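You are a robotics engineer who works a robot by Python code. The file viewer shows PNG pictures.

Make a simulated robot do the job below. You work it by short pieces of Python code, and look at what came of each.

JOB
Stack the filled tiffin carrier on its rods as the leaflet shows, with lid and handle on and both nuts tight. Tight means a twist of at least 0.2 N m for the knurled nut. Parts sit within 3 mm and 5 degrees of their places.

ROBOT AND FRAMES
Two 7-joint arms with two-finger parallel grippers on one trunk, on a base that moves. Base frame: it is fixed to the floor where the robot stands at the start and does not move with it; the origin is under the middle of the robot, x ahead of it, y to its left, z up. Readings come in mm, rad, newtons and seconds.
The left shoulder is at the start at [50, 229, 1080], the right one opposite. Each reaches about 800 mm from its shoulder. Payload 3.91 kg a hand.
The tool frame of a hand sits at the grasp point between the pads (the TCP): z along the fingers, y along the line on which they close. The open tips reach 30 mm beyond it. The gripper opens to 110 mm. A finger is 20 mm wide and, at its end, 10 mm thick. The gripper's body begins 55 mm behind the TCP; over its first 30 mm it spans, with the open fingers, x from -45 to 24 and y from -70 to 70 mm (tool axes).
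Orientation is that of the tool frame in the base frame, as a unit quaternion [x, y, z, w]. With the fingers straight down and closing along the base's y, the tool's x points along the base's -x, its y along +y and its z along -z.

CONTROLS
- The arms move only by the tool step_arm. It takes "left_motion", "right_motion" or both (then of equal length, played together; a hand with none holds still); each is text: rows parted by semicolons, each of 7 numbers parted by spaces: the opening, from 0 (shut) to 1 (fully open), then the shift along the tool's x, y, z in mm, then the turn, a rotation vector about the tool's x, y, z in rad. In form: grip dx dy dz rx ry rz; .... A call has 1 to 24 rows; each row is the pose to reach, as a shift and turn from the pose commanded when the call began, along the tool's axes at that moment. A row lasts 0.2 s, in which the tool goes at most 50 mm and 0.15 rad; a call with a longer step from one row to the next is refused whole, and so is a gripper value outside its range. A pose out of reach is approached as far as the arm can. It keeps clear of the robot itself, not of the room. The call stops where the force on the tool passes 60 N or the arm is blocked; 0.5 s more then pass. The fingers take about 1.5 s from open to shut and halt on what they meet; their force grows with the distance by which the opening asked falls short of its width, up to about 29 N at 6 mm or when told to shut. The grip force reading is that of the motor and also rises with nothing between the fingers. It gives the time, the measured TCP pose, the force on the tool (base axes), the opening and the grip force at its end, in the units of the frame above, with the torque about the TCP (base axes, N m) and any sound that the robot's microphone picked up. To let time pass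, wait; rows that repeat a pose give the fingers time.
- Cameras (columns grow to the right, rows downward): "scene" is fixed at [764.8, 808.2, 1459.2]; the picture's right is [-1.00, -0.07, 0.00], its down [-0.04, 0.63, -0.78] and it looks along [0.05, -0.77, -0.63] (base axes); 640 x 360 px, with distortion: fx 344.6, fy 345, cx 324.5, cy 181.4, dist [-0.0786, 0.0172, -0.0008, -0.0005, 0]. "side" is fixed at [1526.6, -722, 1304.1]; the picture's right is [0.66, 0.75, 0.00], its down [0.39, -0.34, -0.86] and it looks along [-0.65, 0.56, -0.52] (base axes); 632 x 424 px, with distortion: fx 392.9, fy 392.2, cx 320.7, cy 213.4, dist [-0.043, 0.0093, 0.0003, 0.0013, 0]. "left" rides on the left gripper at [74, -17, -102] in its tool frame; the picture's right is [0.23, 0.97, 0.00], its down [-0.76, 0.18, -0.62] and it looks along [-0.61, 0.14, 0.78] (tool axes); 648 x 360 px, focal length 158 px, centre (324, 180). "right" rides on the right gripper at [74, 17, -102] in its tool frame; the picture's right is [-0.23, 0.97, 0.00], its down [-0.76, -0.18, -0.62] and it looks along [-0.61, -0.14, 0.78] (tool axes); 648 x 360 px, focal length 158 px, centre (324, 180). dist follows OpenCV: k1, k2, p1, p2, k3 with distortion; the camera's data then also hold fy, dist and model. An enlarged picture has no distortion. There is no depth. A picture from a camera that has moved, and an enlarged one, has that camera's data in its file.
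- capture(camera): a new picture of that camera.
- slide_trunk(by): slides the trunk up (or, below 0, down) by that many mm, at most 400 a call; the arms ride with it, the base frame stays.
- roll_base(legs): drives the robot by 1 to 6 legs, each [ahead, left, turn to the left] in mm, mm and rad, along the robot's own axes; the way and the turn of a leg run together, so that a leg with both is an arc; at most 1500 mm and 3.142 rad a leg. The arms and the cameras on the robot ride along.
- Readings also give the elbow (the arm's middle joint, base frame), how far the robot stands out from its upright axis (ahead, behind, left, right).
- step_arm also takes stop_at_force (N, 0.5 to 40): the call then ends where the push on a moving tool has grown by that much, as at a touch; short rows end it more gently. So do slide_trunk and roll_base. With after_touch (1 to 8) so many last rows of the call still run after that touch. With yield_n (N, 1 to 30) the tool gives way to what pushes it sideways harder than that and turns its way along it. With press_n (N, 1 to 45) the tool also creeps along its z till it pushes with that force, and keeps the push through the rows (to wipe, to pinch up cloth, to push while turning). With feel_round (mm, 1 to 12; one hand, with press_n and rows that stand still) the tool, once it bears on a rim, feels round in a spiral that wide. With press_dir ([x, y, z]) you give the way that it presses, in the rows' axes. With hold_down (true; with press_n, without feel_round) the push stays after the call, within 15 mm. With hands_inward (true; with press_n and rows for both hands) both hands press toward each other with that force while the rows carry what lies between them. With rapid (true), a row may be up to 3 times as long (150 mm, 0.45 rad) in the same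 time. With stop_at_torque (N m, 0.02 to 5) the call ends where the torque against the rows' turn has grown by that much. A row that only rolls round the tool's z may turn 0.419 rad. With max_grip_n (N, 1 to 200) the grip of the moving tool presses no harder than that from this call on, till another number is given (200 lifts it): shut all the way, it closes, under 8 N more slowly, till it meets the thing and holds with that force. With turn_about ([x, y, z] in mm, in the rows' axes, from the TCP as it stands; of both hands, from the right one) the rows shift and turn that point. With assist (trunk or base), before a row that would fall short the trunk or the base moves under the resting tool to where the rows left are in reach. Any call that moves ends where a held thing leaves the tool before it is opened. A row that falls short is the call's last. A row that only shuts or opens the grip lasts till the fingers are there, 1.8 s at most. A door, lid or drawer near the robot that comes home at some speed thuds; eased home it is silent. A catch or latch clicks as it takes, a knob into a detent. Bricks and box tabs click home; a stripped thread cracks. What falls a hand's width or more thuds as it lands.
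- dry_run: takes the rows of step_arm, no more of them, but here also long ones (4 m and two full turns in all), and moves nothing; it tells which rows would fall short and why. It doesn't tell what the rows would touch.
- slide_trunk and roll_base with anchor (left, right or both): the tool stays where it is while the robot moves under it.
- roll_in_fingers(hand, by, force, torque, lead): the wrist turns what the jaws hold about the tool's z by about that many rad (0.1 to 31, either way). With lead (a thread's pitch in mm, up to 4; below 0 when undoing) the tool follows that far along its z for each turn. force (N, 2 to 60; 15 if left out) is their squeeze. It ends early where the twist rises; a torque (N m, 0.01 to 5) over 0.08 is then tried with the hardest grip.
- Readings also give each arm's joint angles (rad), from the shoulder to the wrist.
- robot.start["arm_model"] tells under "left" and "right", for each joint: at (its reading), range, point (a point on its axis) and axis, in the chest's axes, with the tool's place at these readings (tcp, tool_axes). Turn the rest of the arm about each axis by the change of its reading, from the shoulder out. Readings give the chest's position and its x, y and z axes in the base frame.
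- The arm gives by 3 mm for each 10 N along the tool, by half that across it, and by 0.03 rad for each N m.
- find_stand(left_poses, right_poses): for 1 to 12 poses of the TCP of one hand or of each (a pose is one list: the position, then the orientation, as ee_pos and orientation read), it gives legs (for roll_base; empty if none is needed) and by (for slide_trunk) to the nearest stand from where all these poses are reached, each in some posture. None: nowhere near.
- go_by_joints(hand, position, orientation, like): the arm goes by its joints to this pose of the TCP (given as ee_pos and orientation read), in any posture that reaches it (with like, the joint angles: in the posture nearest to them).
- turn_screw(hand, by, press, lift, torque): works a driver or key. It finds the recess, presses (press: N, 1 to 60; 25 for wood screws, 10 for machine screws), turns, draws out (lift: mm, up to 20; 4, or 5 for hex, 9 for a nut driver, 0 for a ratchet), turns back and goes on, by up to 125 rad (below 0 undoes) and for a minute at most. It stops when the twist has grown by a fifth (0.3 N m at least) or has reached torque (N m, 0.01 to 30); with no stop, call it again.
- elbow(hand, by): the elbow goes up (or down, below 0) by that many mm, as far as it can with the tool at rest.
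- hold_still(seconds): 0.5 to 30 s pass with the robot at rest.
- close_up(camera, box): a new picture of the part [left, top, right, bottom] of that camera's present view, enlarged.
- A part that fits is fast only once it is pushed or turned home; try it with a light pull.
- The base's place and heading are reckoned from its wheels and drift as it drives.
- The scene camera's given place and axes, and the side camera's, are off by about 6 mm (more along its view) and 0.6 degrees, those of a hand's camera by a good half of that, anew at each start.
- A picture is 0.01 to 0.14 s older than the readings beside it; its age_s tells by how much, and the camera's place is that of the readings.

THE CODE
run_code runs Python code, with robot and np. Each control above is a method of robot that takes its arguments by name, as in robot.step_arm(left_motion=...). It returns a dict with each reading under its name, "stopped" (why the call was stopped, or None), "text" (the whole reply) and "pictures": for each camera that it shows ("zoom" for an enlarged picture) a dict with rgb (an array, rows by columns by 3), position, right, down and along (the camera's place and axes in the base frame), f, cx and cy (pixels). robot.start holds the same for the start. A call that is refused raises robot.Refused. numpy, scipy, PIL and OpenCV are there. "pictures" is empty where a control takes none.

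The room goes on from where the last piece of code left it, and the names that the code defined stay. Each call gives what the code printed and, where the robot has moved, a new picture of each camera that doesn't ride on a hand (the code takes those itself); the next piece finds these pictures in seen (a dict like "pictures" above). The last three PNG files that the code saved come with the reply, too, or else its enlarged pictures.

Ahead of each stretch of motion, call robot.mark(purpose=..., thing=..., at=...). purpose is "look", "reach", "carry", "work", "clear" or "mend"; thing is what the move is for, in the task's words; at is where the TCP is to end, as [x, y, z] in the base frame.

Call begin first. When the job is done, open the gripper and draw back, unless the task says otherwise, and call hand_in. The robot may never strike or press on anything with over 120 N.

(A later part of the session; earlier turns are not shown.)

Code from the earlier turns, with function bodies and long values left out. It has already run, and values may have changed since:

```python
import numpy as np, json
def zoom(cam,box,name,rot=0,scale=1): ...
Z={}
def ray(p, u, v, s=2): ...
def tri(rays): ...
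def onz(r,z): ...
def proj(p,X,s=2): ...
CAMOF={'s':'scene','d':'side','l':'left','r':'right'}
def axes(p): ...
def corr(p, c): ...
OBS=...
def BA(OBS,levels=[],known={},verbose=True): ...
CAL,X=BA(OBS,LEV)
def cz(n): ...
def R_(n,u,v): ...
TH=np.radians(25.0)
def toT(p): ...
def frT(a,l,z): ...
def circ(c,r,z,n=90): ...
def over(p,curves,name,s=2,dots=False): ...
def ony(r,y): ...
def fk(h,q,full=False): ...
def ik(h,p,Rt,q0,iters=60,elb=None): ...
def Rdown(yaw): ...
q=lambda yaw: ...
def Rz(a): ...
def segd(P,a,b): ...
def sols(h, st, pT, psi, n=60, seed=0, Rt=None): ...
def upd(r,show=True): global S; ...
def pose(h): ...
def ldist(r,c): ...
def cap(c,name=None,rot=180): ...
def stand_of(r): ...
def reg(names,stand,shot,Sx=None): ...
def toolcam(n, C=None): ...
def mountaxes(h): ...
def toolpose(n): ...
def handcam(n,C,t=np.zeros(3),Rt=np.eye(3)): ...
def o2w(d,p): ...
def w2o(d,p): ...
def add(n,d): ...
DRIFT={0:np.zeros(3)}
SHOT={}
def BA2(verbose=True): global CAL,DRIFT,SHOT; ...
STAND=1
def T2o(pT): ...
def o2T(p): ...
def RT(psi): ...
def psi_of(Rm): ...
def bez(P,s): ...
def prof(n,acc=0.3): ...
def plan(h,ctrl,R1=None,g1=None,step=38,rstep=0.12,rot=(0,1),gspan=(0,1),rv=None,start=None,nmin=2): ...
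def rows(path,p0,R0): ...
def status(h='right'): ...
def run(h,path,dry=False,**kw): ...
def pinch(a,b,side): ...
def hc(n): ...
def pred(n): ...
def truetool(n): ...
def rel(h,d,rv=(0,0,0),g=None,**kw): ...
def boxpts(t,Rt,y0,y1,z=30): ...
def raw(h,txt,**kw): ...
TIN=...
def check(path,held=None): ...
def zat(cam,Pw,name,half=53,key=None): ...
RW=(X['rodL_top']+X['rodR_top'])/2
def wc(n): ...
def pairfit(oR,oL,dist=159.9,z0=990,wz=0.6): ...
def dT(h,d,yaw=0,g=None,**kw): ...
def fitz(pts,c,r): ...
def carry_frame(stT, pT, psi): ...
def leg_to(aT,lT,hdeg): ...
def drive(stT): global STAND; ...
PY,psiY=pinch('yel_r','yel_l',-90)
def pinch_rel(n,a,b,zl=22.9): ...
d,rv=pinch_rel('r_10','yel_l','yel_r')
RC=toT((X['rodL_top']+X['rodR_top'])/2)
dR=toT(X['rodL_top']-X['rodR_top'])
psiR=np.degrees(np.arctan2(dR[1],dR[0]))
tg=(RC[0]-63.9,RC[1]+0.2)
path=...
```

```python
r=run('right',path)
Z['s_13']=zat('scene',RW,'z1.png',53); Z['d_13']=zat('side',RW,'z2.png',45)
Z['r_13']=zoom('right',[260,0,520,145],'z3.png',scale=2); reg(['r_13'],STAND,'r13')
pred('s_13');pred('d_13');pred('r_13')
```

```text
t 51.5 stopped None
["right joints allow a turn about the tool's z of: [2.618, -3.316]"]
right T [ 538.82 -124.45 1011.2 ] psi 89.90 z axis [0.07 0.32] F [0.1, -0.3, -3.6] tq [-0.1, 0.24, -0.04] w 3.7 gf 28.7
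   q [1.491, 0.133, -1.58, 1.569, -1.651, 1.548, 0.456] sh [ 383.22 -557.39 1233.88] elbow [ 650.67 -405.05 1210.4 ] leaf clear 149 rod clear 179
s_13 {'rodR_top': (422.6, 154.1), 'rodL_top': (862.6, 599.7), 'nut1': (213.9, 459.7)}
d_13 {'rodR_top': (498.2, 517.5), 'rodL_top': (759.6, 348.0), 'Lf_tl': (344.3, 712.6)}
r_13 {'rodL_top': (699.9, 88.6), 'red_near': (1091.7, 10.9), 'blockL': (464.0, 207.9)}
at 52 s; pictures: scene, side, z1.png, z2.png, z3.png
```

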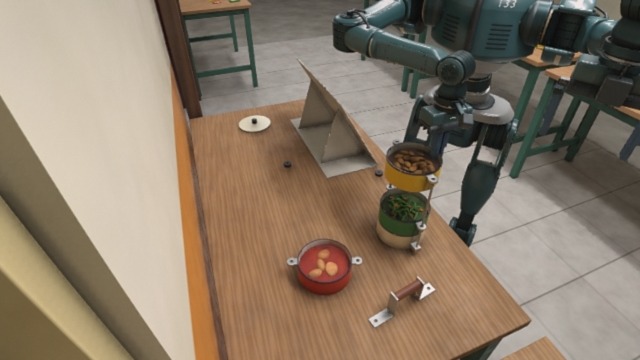

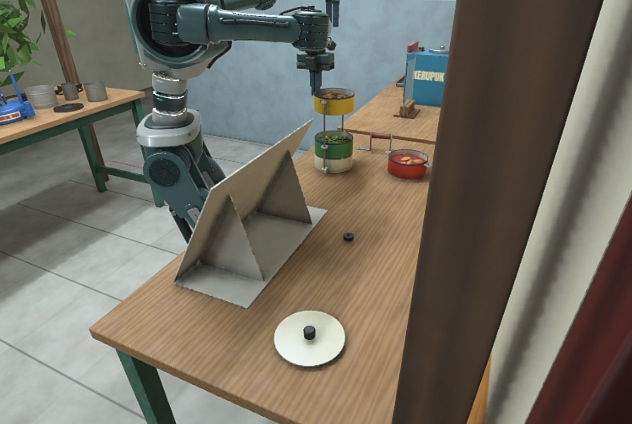

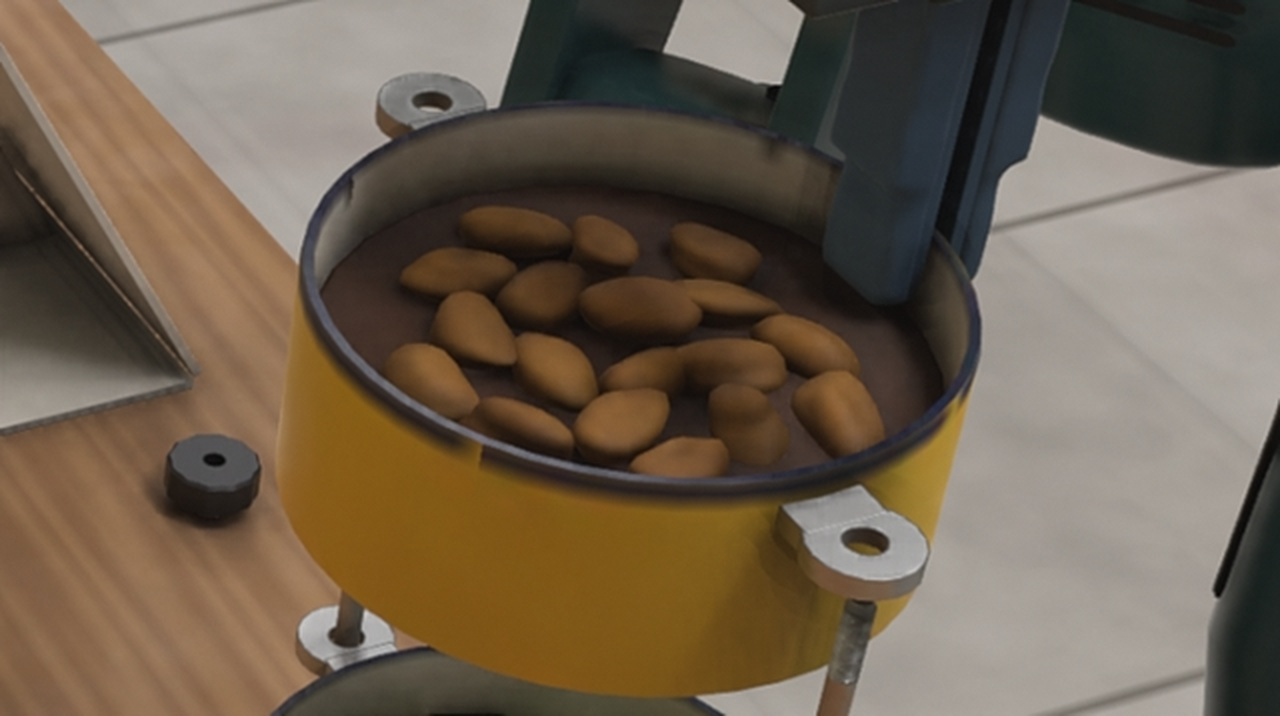

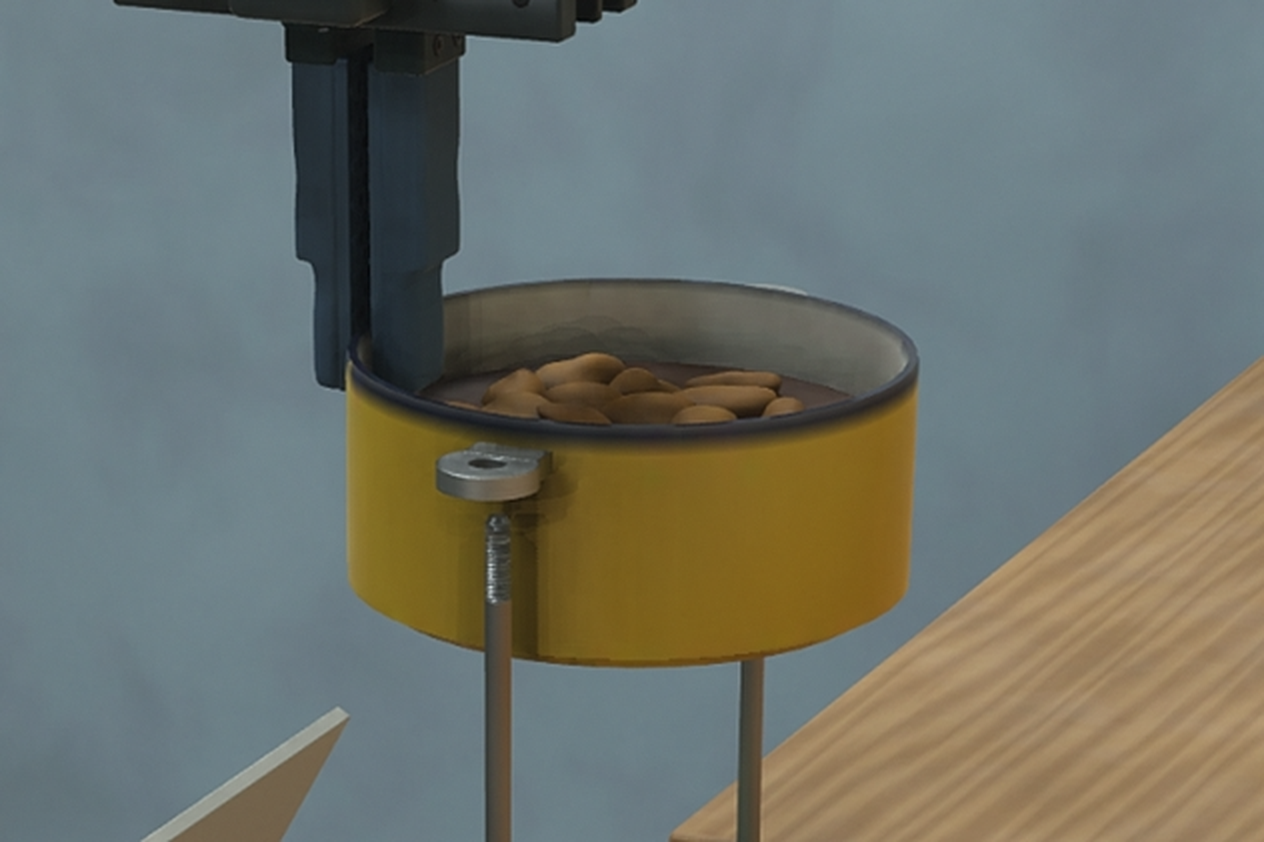

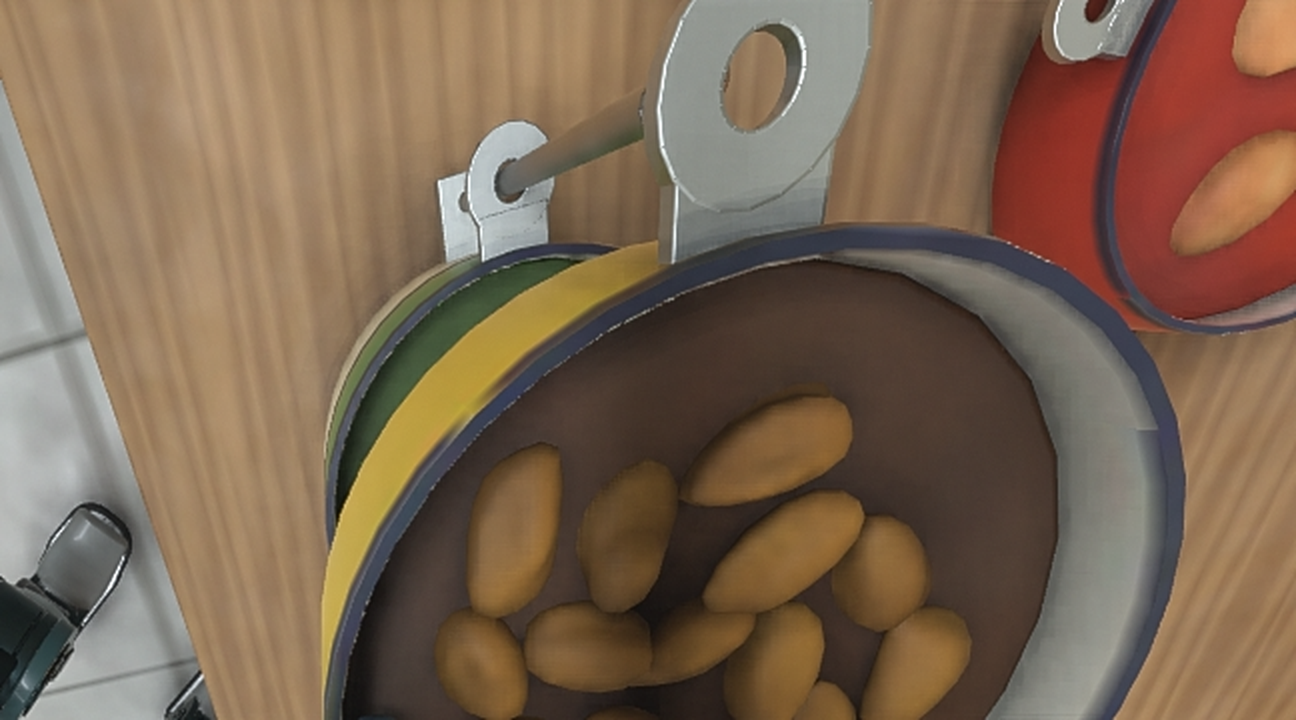

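```python
add('r_13',{'red_near':(1097,5),'blockL':(470,203)})
BA2(False)
dA,dB=pairfit([('s_13',431,101),('d_13',488,463)],[('s_13',865,541),('r_13',764,76)])
def correct(dA,dB,dz,lever=63.9):
    m=(dA+dB)/2; yaw=-(dA[0]-dB[0])/160
    d=(-m[0],-m[1]-lever*yaw,dz); print(d,yaw)
    return run('right',dT('right',d,yaw,step=3))
r=correct(dA,dB,-(min(dA[2],dB[2])-8.5))
Z['s_14']=zat('scene',RW,'z1.png',53); Z['d_14']=zat('side',RW,'z2.png',45)
Z['r_14']=zoom('right',[260,0,520,145],'z3.png',scale=2); reg(['r_14'],STAND,'r14')
```

```text
R [-1.46 -2.07 12.18] L [ 0.88 -2.16 12.49] res [ 0.1 -1.1  0.3  0.7  0.1  0.4 -0.  -0.3 -0.4 -0.7]
(np.float64(0.2898347291129578), np.float64(1.1876176405993266), np.float64(-3.6761724820385098)) 0.01456636609667299
t 52.2 stopped None
["right joints allow a turn about the tool's z of: [2.618, -3.316]"]
right T [ 536.71 -123.5  1008.9 ] psi 90.33 z axis [0. 0.] F [-0.1, 0.3, -3.6] tq [-0.07, 0.21, 0.01] w 3.7 gf 29.3
   q [1.487, 0.124, -1.585, 1.557, -1.655, 1.546, 0.443] sh [ 382.59 -558.68 1233.91] elbow [ 650.69 -404.49 1209.  ] leaf clear 148 rod clear 177
at 52 s; pictures: scene, side, z1.png, z2.png, z3.png
```

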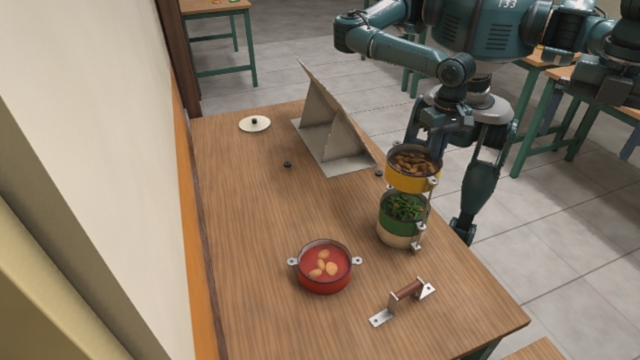

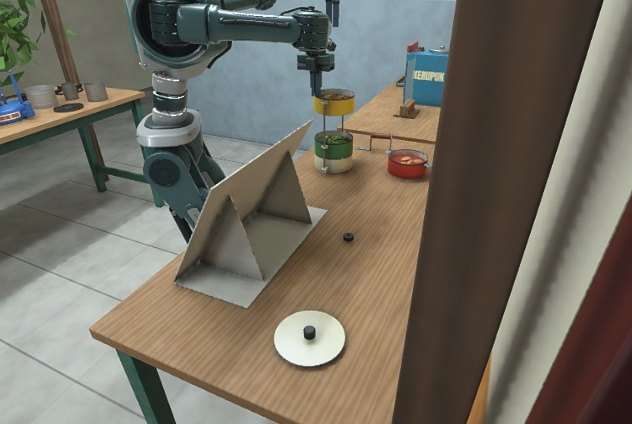

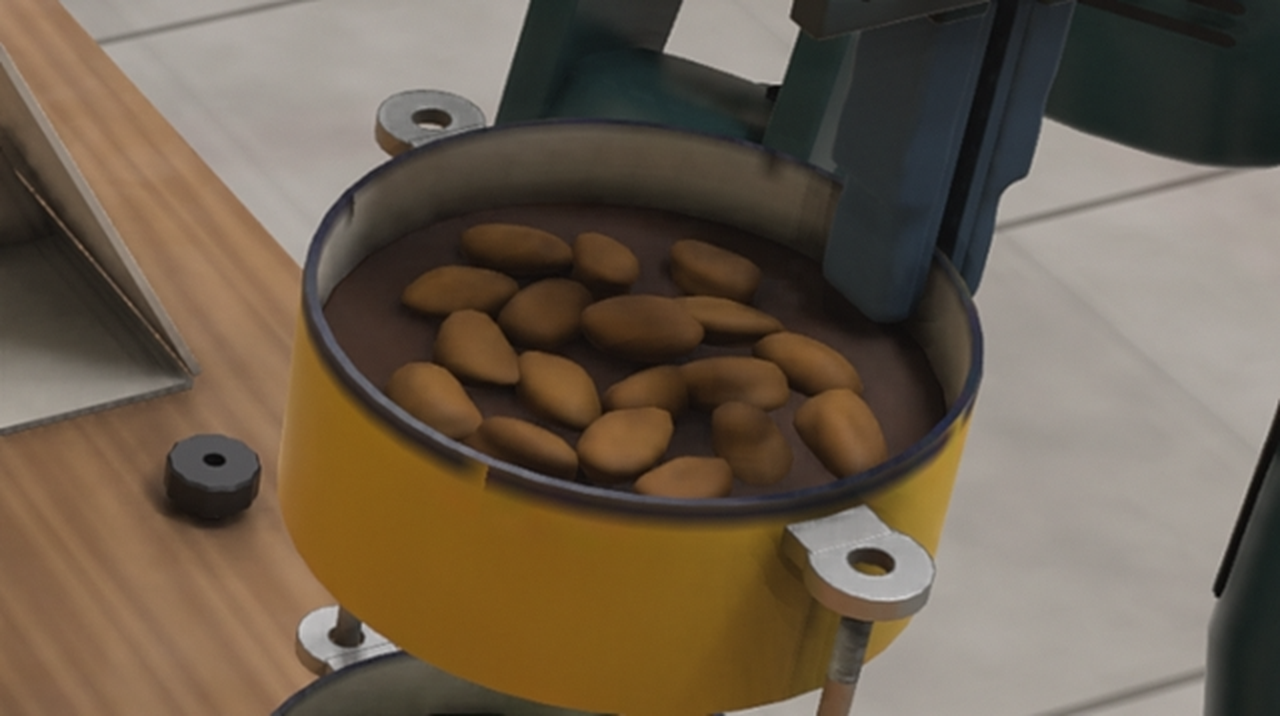

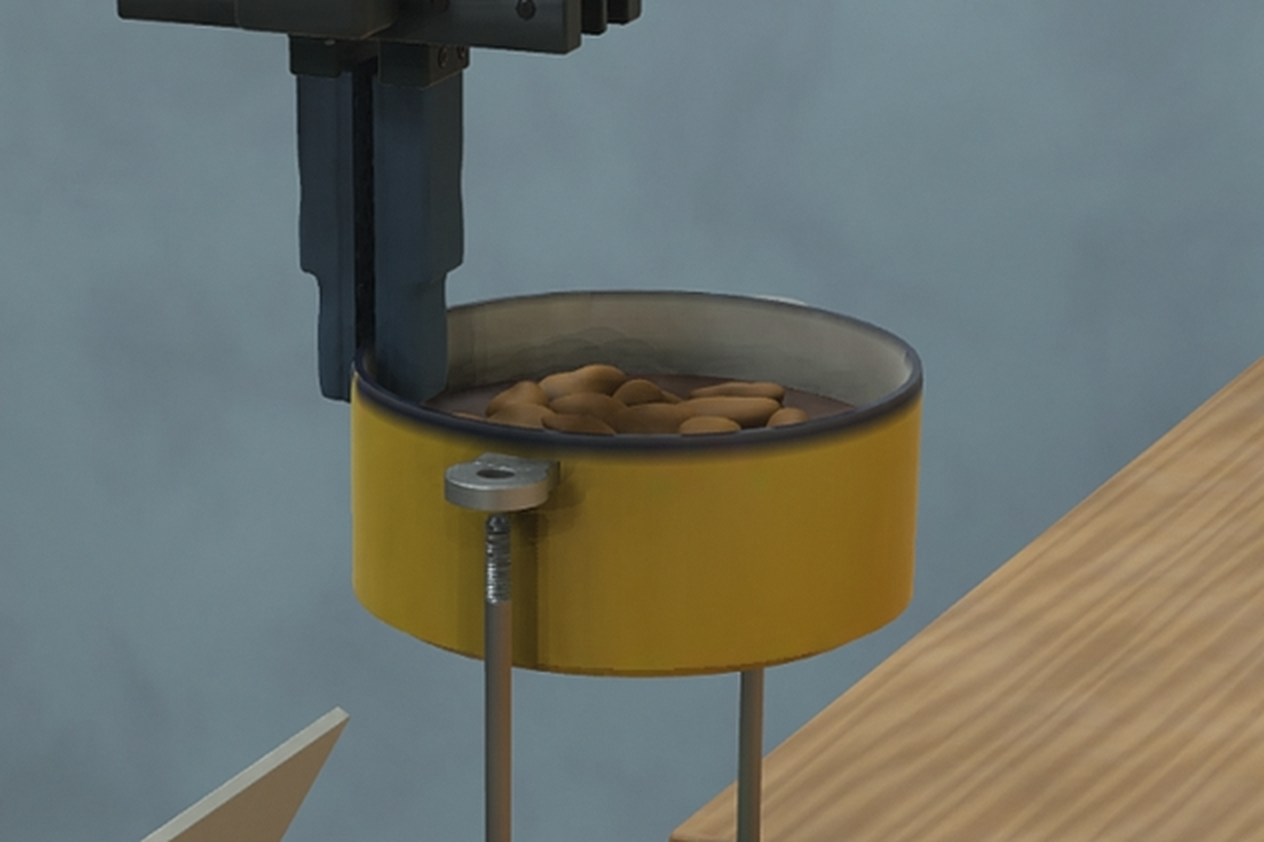

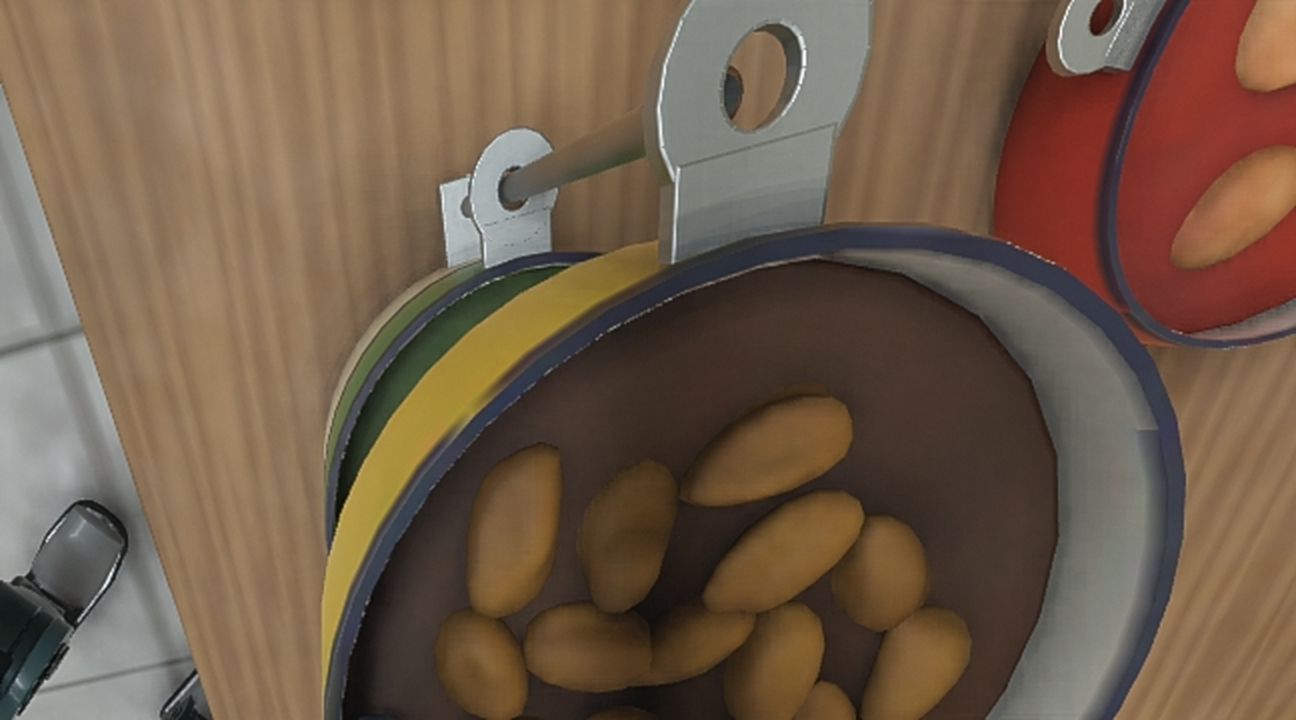

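```python
add('r_14',{'red_near':(1103,16),'blockL':(471,208)})
BA2(False)
dA,dB=pairfit([('s_14',431,118),('d_14',496,473)],[('s_14',871,562),('r_14',764,76)])
def thread(dA,dB,zs=[1.5,3,4.5,6,7.5,9,11,13,16,20,24]):
    m=(dA+dB)/2
    assert np.abs(dA[:2]).max()<1.1 and np.abs(dB[:2]).max()<1.1
    p0,R0=pose('right'); o=Rz(-DRIFT[STAND][2])@frT(-m[0],-m[1],0)
    return run('right',[(p0+o+np.array([0,0,-z]),R0,0) for z in zs],stop_at_force=3)
r=thread(dA,dB)
Z['s_15']=zat('scene',RW-[0,0,25],'z1.png',60)
```

```text
R [-0.53  0.38  9.49] L [0.68 0.33 9.49] res [ 0.5 -0.8  0.6  0.6 -0.2 -0.  -0.3 -0.3 -0.  -0.2]
t 54.8 stopped None
["right joints allow a turn about the tool's z of: [2.793, -3.316]"]
right T [ 537.73 -124.18  985.  ] psi 90.28 z axis [0.1  0.06] F [0.8, -0.5, -3.6] tq [-0.07, 0.25, 0.02] w 3.7 gf 28.9
   q [1.449, 0.122, -1.616, 1.543, -1.693, 1.508, 0.438] sh [ 382.92 -558.21 1233.88] elbow [ 648.75 -402.28 1196.3 ] leaf clear 136 rod clear 156
at 55 s; pictures: scene, side, z1.png
```

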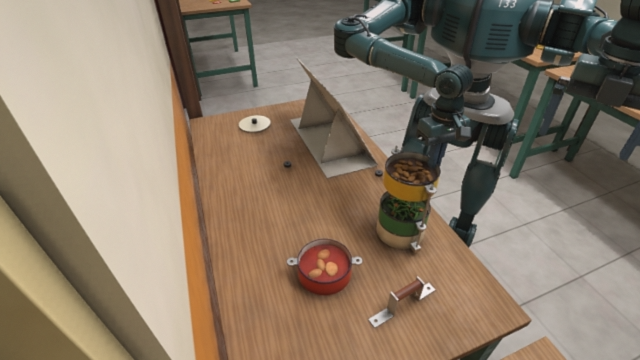

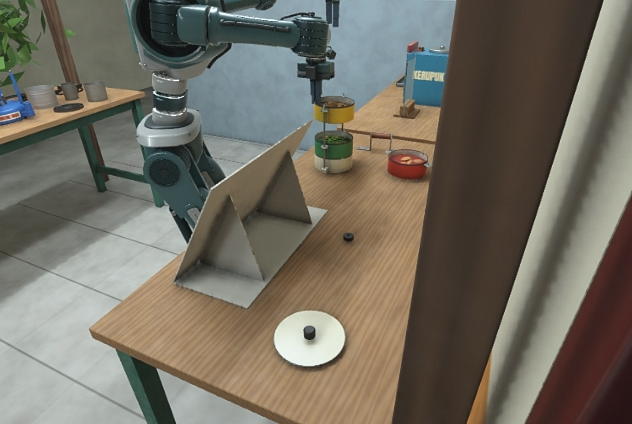

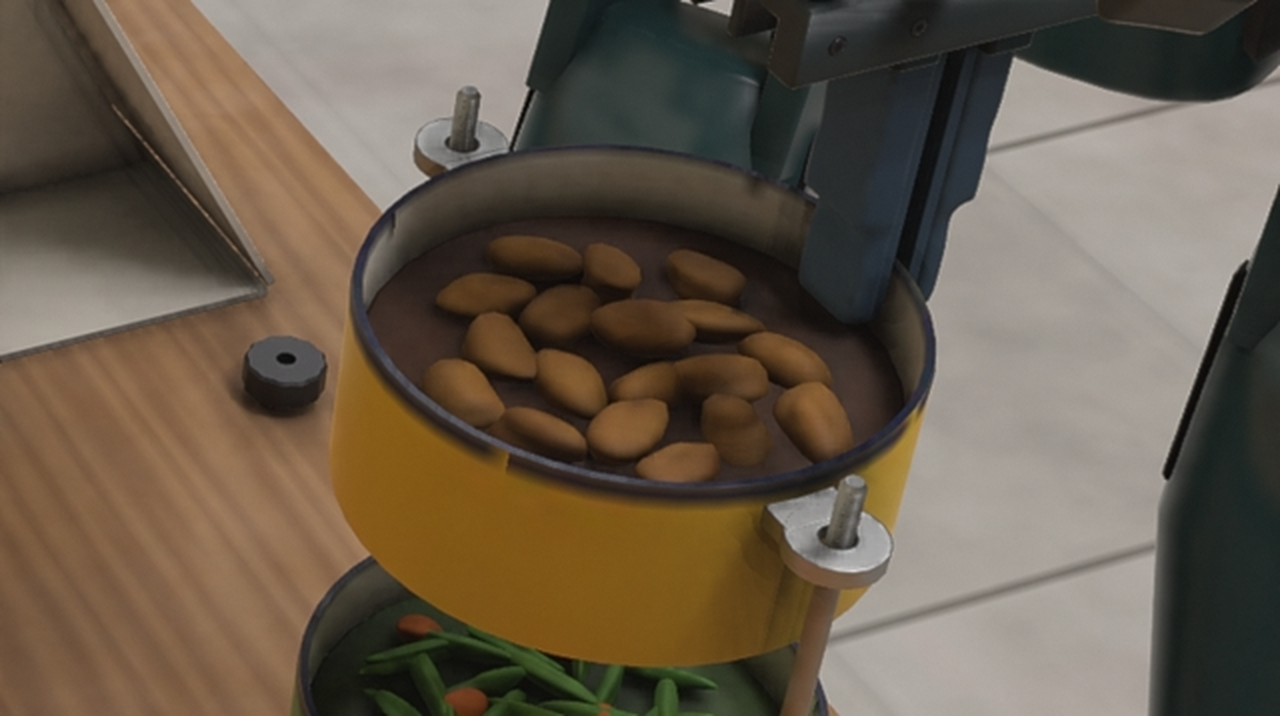

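```python
r=run('right',dT('right',(-0.3,-0.1,-60),0.004,step=13))
p0,R0=pose('right')
r=run('right',[(p0+np.array([0,0,-z]),R0,0) for z in np.arange(1.5,16.6,1.5)],stop_at_force=3)
Z['s_16']=zat('scene',RW-[0,0,120],'z1.png',70); Z['d_16']=zat('side',RW-[0,0,130],'z2.png',50)
```

```text
t 56.3 stopped None
["right joints allow a turn about the tool's z of: [2.618, -3.316]"]
right T [ 538.33 -123.57  925.1 ] psi 90.28 z axis [0. 0.] F [0.6, -0.6, -4.0] tq [-0.1, 0.21, -0.01] w 3.7 gf 28.9
   q [1.354, 0.108, -1.691, 1.489, -1.777, 1.414, 0.419] sh [ 382.97 -558.34 1233.88] elbow [ 642.47 -399.66 1166.6 ] leaf clear 107 rod clear 106
t 58.7 stopped stopped in row 9 (right hand): the force on the tool changed by as much as was asked; the commanded pose now lies on the row's line, as far along as the tool got
["right joints allow a turn about the tool's z of: [3.142, -3.316]", "stopped in row 9 (right hand): the force on the tool changed by as much as was asked; the commanded pose now lies on the row's line, as far along as the tool got"]
right T [ 536.55 -125.07  913.9 ] psi 90.53 z axis [ 0.32 -0.07] F [0.0, 0.1, -1.3] tq [-0.06, 0.11, 0.0] w 3.4 gf 29.3
   q [1.34, 0.101, -1.703, 1.475, -1.792, 1.401, 0.417] sh [ 382.84 -558.39 1233.89] elbow [ 639.74 -401.82 1161.5 ] leaf clear 102 rod clear 97
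at 59 s; pictures: scene, side, z1.png, z2.png
```

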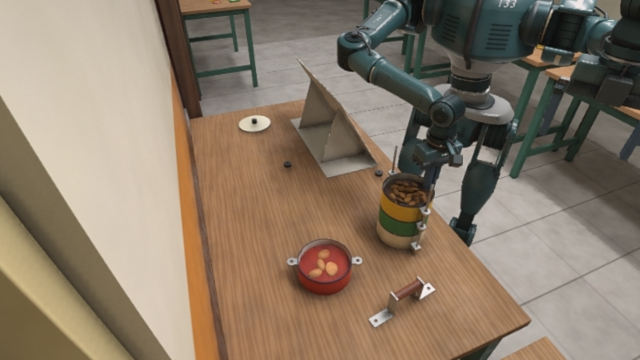

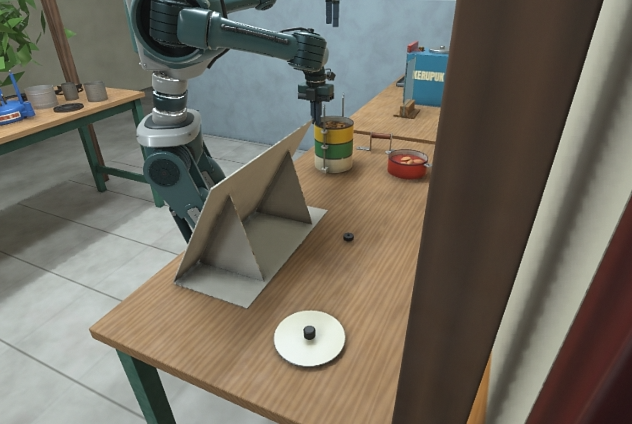

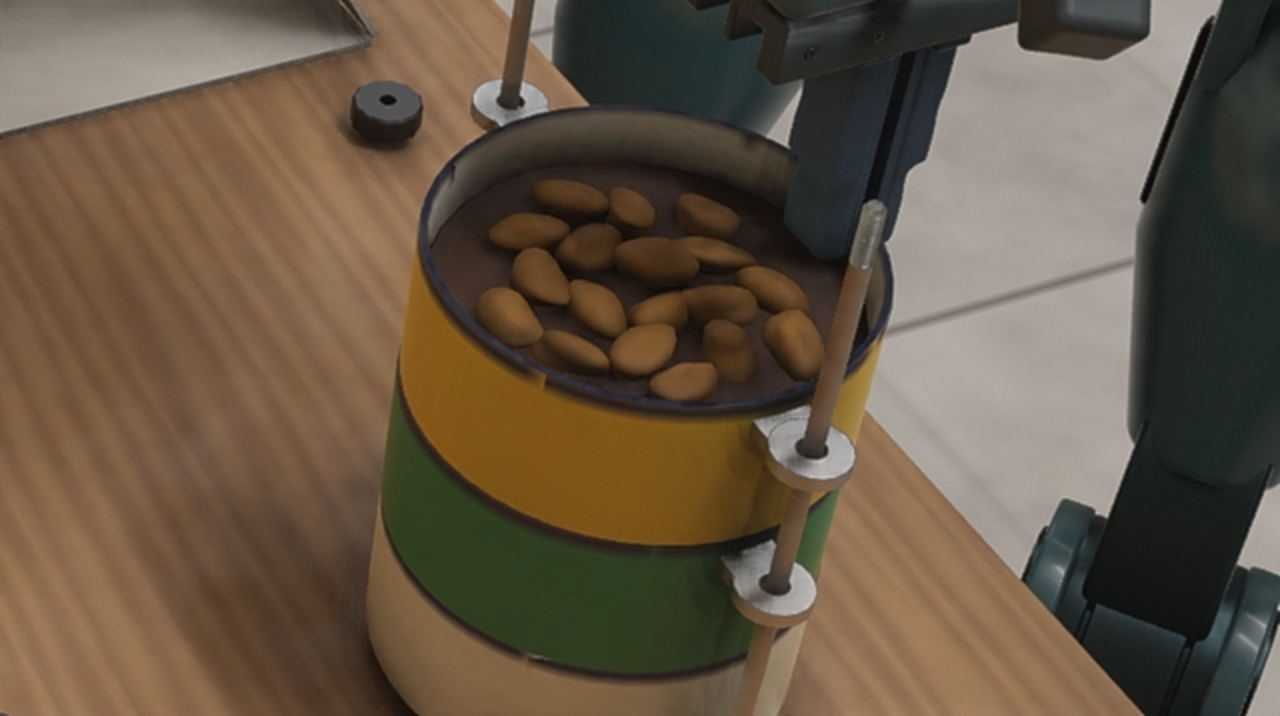

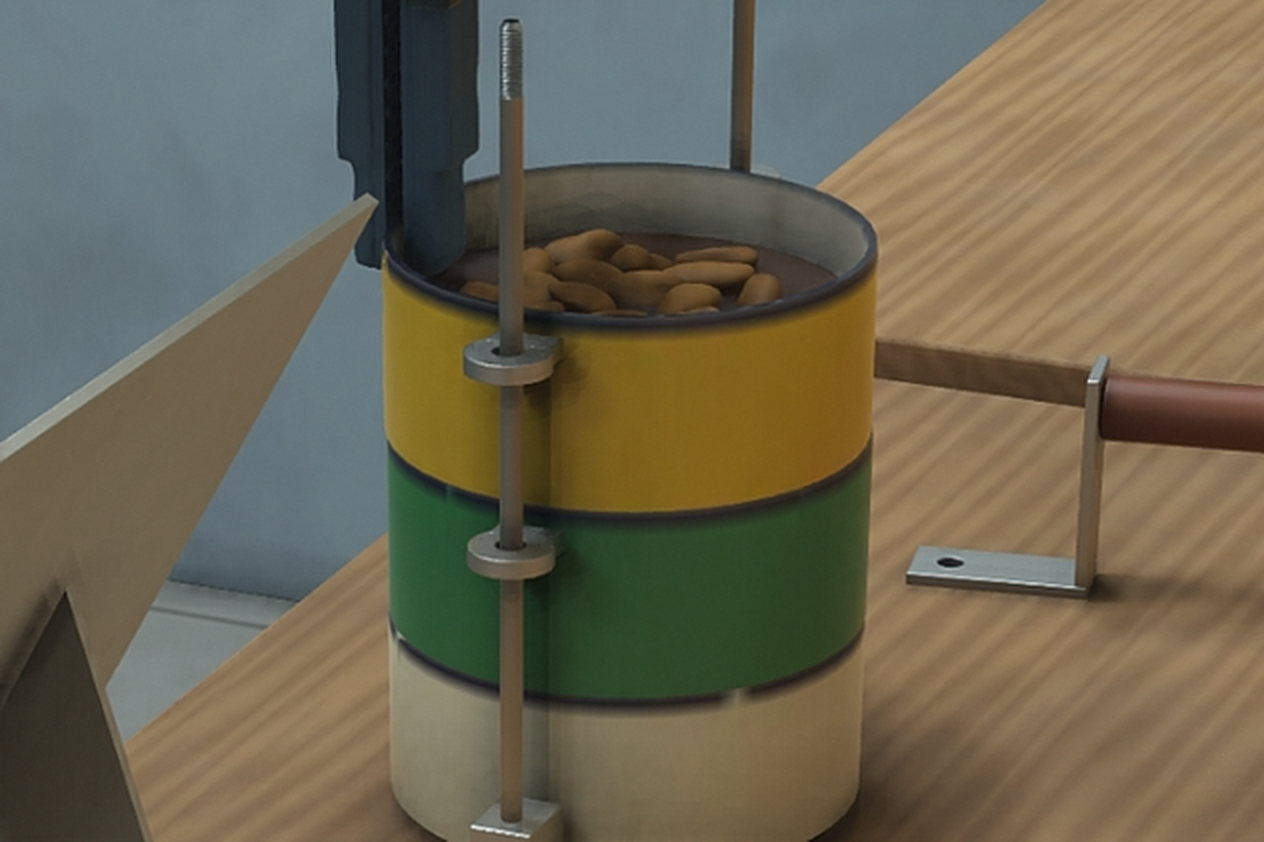

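```python
PR,psiRd=pinch('red_near','red_far',90); print(PR,psiRd)
stR=(206,-238,33)
pe,Re=carry_frame(stR,(PR[0],PR[1],905),psiRd); print(o2T(pe),psi_of(Re))
robot.mark(purpose='clear',thing='yellow tin',at=list(T2o((537,-124,1040))))
r=raw('right','0.17 0 0 0 0 0 0')
pT=o2T(pose('right')[0])
path=plan('right',[T2o((pT[0],pT[1],1030)),T2o((pT[0],pT[1],1120)),T2o((680,-180,1140)),T2o((830,-285,1050)),pe],Re,0.17,step=46,rot=(0.22,0.95))
check(path); run('right',path,dry=True)
```

```text
[ 827.57 -130.76  787.03] 159.851777526384
[ 836.13 -283.22  905.  ] -199.3669593278708
t 59.2 stopped None
["right joints allow a turn about the tool's z of: [3.142, -3.316]"]
right T [ 536.59 -124.98  914.  ] psi 90.53 z axis [ 0.22 -0.13] F [0.3, -0.1, -1.1] tq [0.0, 0.04, -0.03] w 18.5 gf 0.0
   q [1.339, 0.101, -1.702, 1.473, -1.791, 1.401, 0.415] sh [ 382.7  -558.44 1233.9 ] elbow [ 639.74 -401.82 1161.5 ] leaf clear 102 rod clear 97
[[ 537 -125  918  263   48]
 [ 537 -125  929  265   56]
 [ 537 -125  946  268   62]
 [ 538 -125  968  271   74]
 [ 541 -127  995  275   82]
 [ 548 -130 1023  277   78]
 [ 562 -136 1049  277   78]
 [ 582 -145 1070  273   82]
 [ 608 -158 1083  263   85]
 [ 635 -171 1088  245   88]
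 [ 662 -185 1087  227   96]
 [ 689 -200 1082  212  104]
 [ 715 -214 1073  193  118]
 [ 739 -227 1060  175  135]
 [ 762 -241 1045  163  154]
 [ 783 -253 1026  158  175]
 [ 801 -264 1004  146  167]
 [ 816 -272  980  141  162]
 [ 826 -278  957  142  159]
 [ 832 -282  936  146  156]
 [ 835 -283  919  147  155]
 [ 836 -283  909  148  154]
 [ 836 -283  905  148  153]]
23 rows; every row is in reach
at 59 s; pictures: scene, side
```

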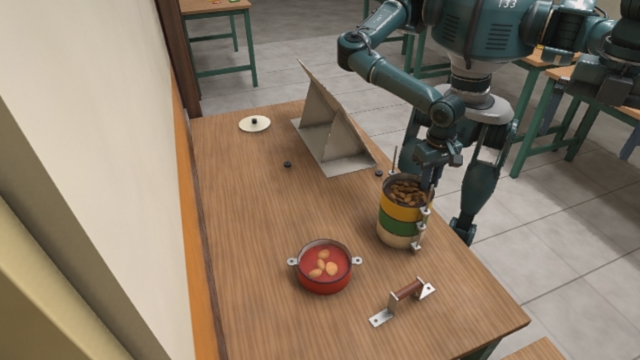

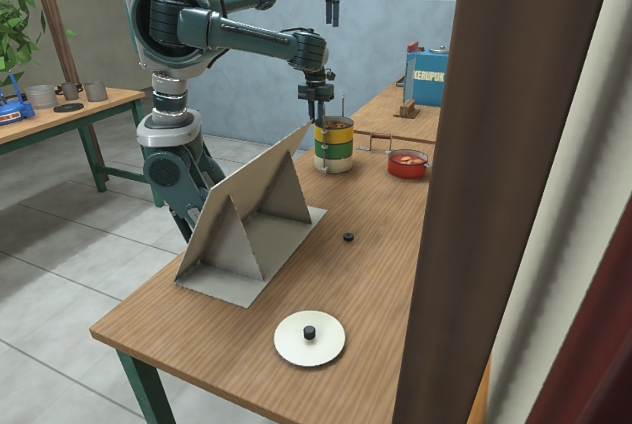

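```python
robot.mark(purpose='reach',thing='red tin',at=list(T2o((PR[0],PR[1],811))))
r=run('right',path)
if not r['stopped']:
    r=drive(stR)
    Z['r_17']=zoom('right',[215,0,495,180],'z1.png',scale=2); reg(['r_17'],STAND,'r17'); pred('r_17')
    Z['r_17f']=cap('right','z2.png',0); reg(['r_17f'],STAND,'r17'); pred('r_17f')
```

```text
t 64.2 stopped None
["right joints allow a turn about the tool's z of: [4.712, -1.222]"]
right T [ 837.46 -281.39  903.9 ] psi -199.33 z axis [-0.32  0.13] F [-0.9, -0.3, -0.4] tq [0.03, 0.03, -0.02] w 18.5 gf 0.0
   q [1.311, 0.541, -1.569, 1.018, -1.688, 1.344, -1.728] sh [ 382.7  -558.44 1233.9 ] elbow [ 686.55 -531.61 1165.  ] leaf clear 105 rod clear 224
[80.15253235731451, 139.90510349828384, -0.013635614217742287]
t 66.4 stopped None
base [ 209.32 -235.25    0.  ] 32.80723489402283 [642.0, 295.0, 501.0, 431.0]
right T [ 829.87 -130.95  903.3 ] psi -200.13 z axis [-0.36  0.03] F [-0.2, 0.1, -0.2] tq [0.01, -0.01, 0.01] w 18.5 gf 0.1
   q [1.312, 0.541, -1.569, 1.019, -1.688, 1.344, -1.726] sh [ 371.5  -401.76 1235.09] elbow [ 672.95 -376.25 1166.2 ] leaf clear 110 rod clear 170
left T [ 481.26  297.62 1198.5 ] psi -147.24 z axis [0.11 0.01] F [0.4, 0.1, 1.2] tq [0.02, -0.01, 0.0] w 110.0 gf 0.1
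   q [1.662, 0.773, -1.208, 1.354, 1.543, -2.002, 0.588] sh [ 122.9   -17.1  1235.09] elbow [ 208.26  282.43 1263.2 ] leaf clear 650 rod clear 492
r_17 {'red_near': (706.6, 122.9), 'red_far': (728.2, 650.9)}
r_17f {'red_near': (739.3, 61.4), 'red_far': (750.1, 325.4), 'green_near': (463.9, 374.8), 'nut2': (356.2, 411.0), 'yel_l': (413.4, 496.6), 'yel_r': (379.8, 535.4), 'knob': (273.3, 509.4), 'nut1': (11.3, 25.6), 'Lf_bl': (314.1, 290.3), 'Lf_br': (171.0, 444.8), 'green_far': (538.8, 471.9)}
at 66 s; pictures: scene, side, z1.png, z2.png
```

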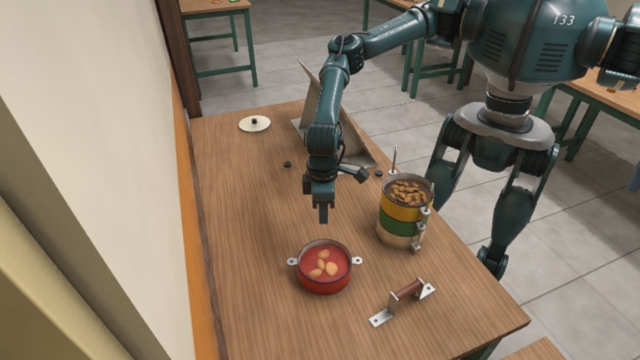

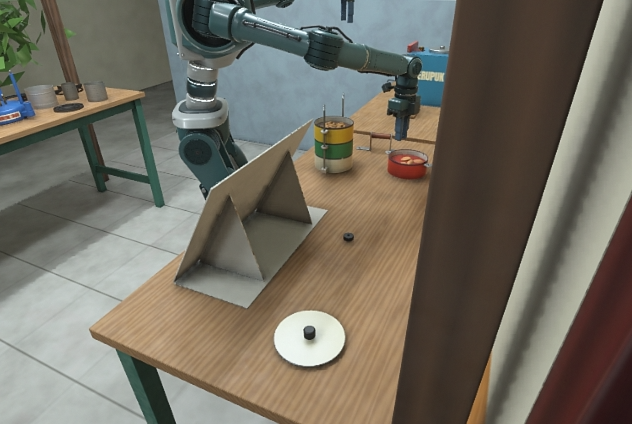

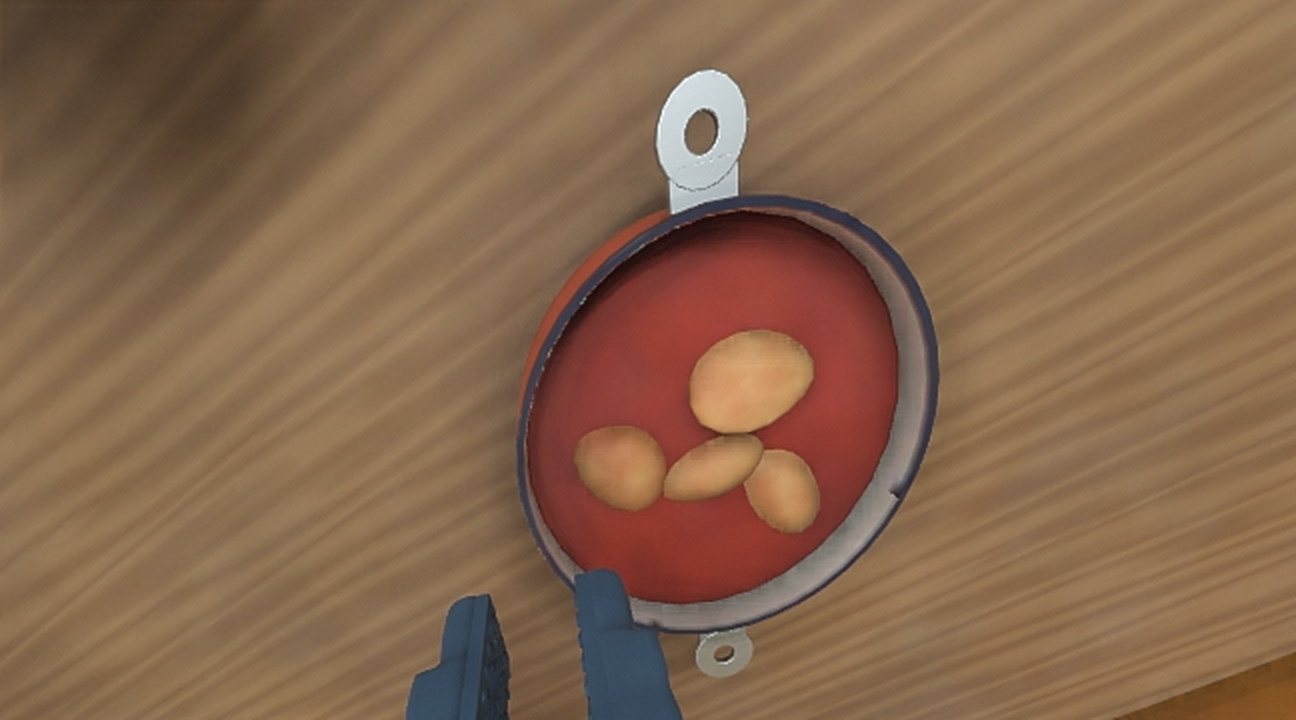

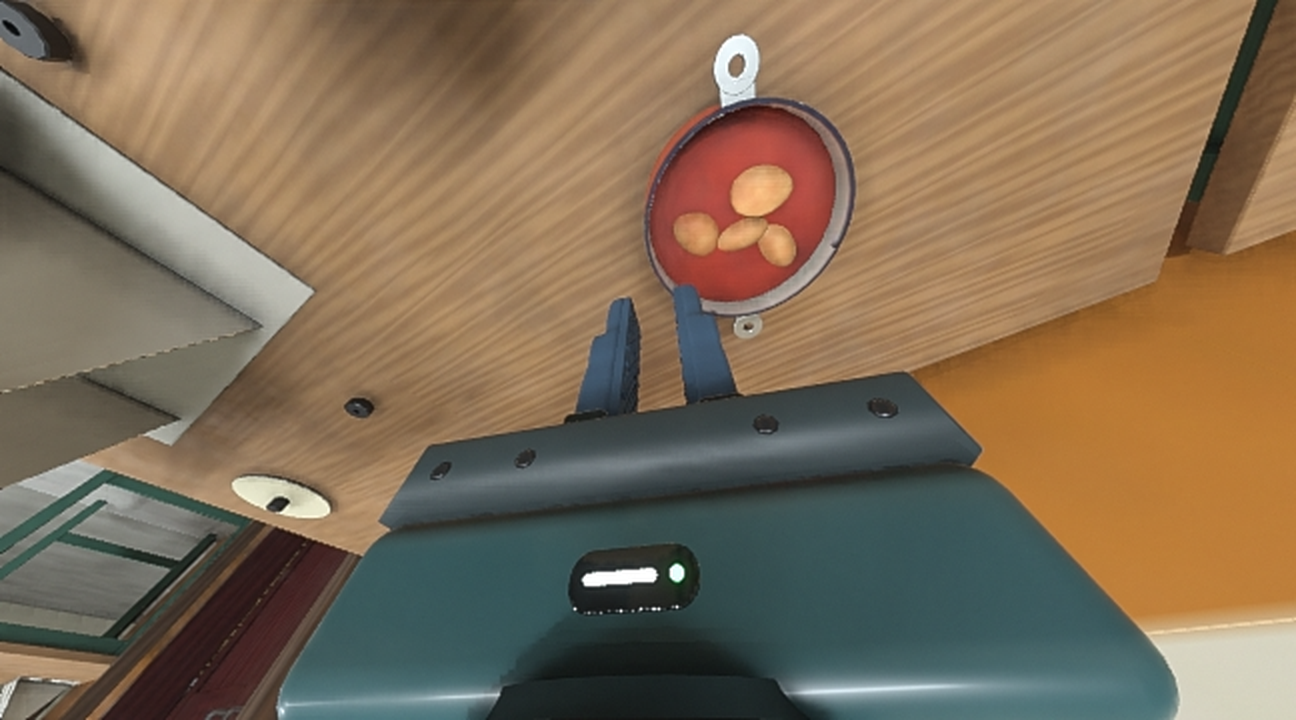

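```python
add('r_17',{'red_near':(701,132),'red_far':(724,653)})
add('r_17f',{'nut1':(11,27),'nut2':(357,408),'Lf_bl':(314,292)})
BA2(False); print(DRIFT[STAND],SHOT['r17'])
def goal_rel(n,pW,RW_):
    # goal in world -> goal for plan(), by way of the fitted tool pose of picture n
    h=CAMOF[n[0]]; t,Rt=truetool(n); p0,R0=pose(h)
    return p0+R0@Rt.T@(pW-t), R0@Rt.T@RW_
PR,psiRd=pinch('red_near','red_far',90)
pg,Rg=goal_rel('r_17',frT(PR[0],PR[1],PR[2]+23.0),Rdown(np.radians(psiRd)+TH)); print(pg-pose('right')[0])
r=run('right',plan('right',[pg],Rg,step=24))
Z['r_18']=zoom('right',[230,0,560,215],'z1.png',scale=2); reg(['r_18'],STAND,'r18')
```

```text
[-3.82  2.72  0.01] [-0.01  0.    0.31 -0.   -0.    0.  ]
[ -1.35  -3.66 -93.44]
t 67.8 stopped None
["right joints allow a turn about the tool's z of: [4.887, -1.047]"]
right T [ 826.97 -130.03  810.4 ] psi -200.12 z axis [-0.04 -0.11] F [-0.3, 0.2, 0.1] tq [0.01, 0.0, 0.01] w 18.5 gf 0.1
   q [1.161, 0.421, -1.588, 0.78, -1.71, 1.178, -1.826] sh [ 371.31 -400.72 1235.1 ] elbow [ 652.35 -344.53 1119.5 ] leaf clear 79 rod clear 113
at 68 s; pictures: scene, side, z1.png
```

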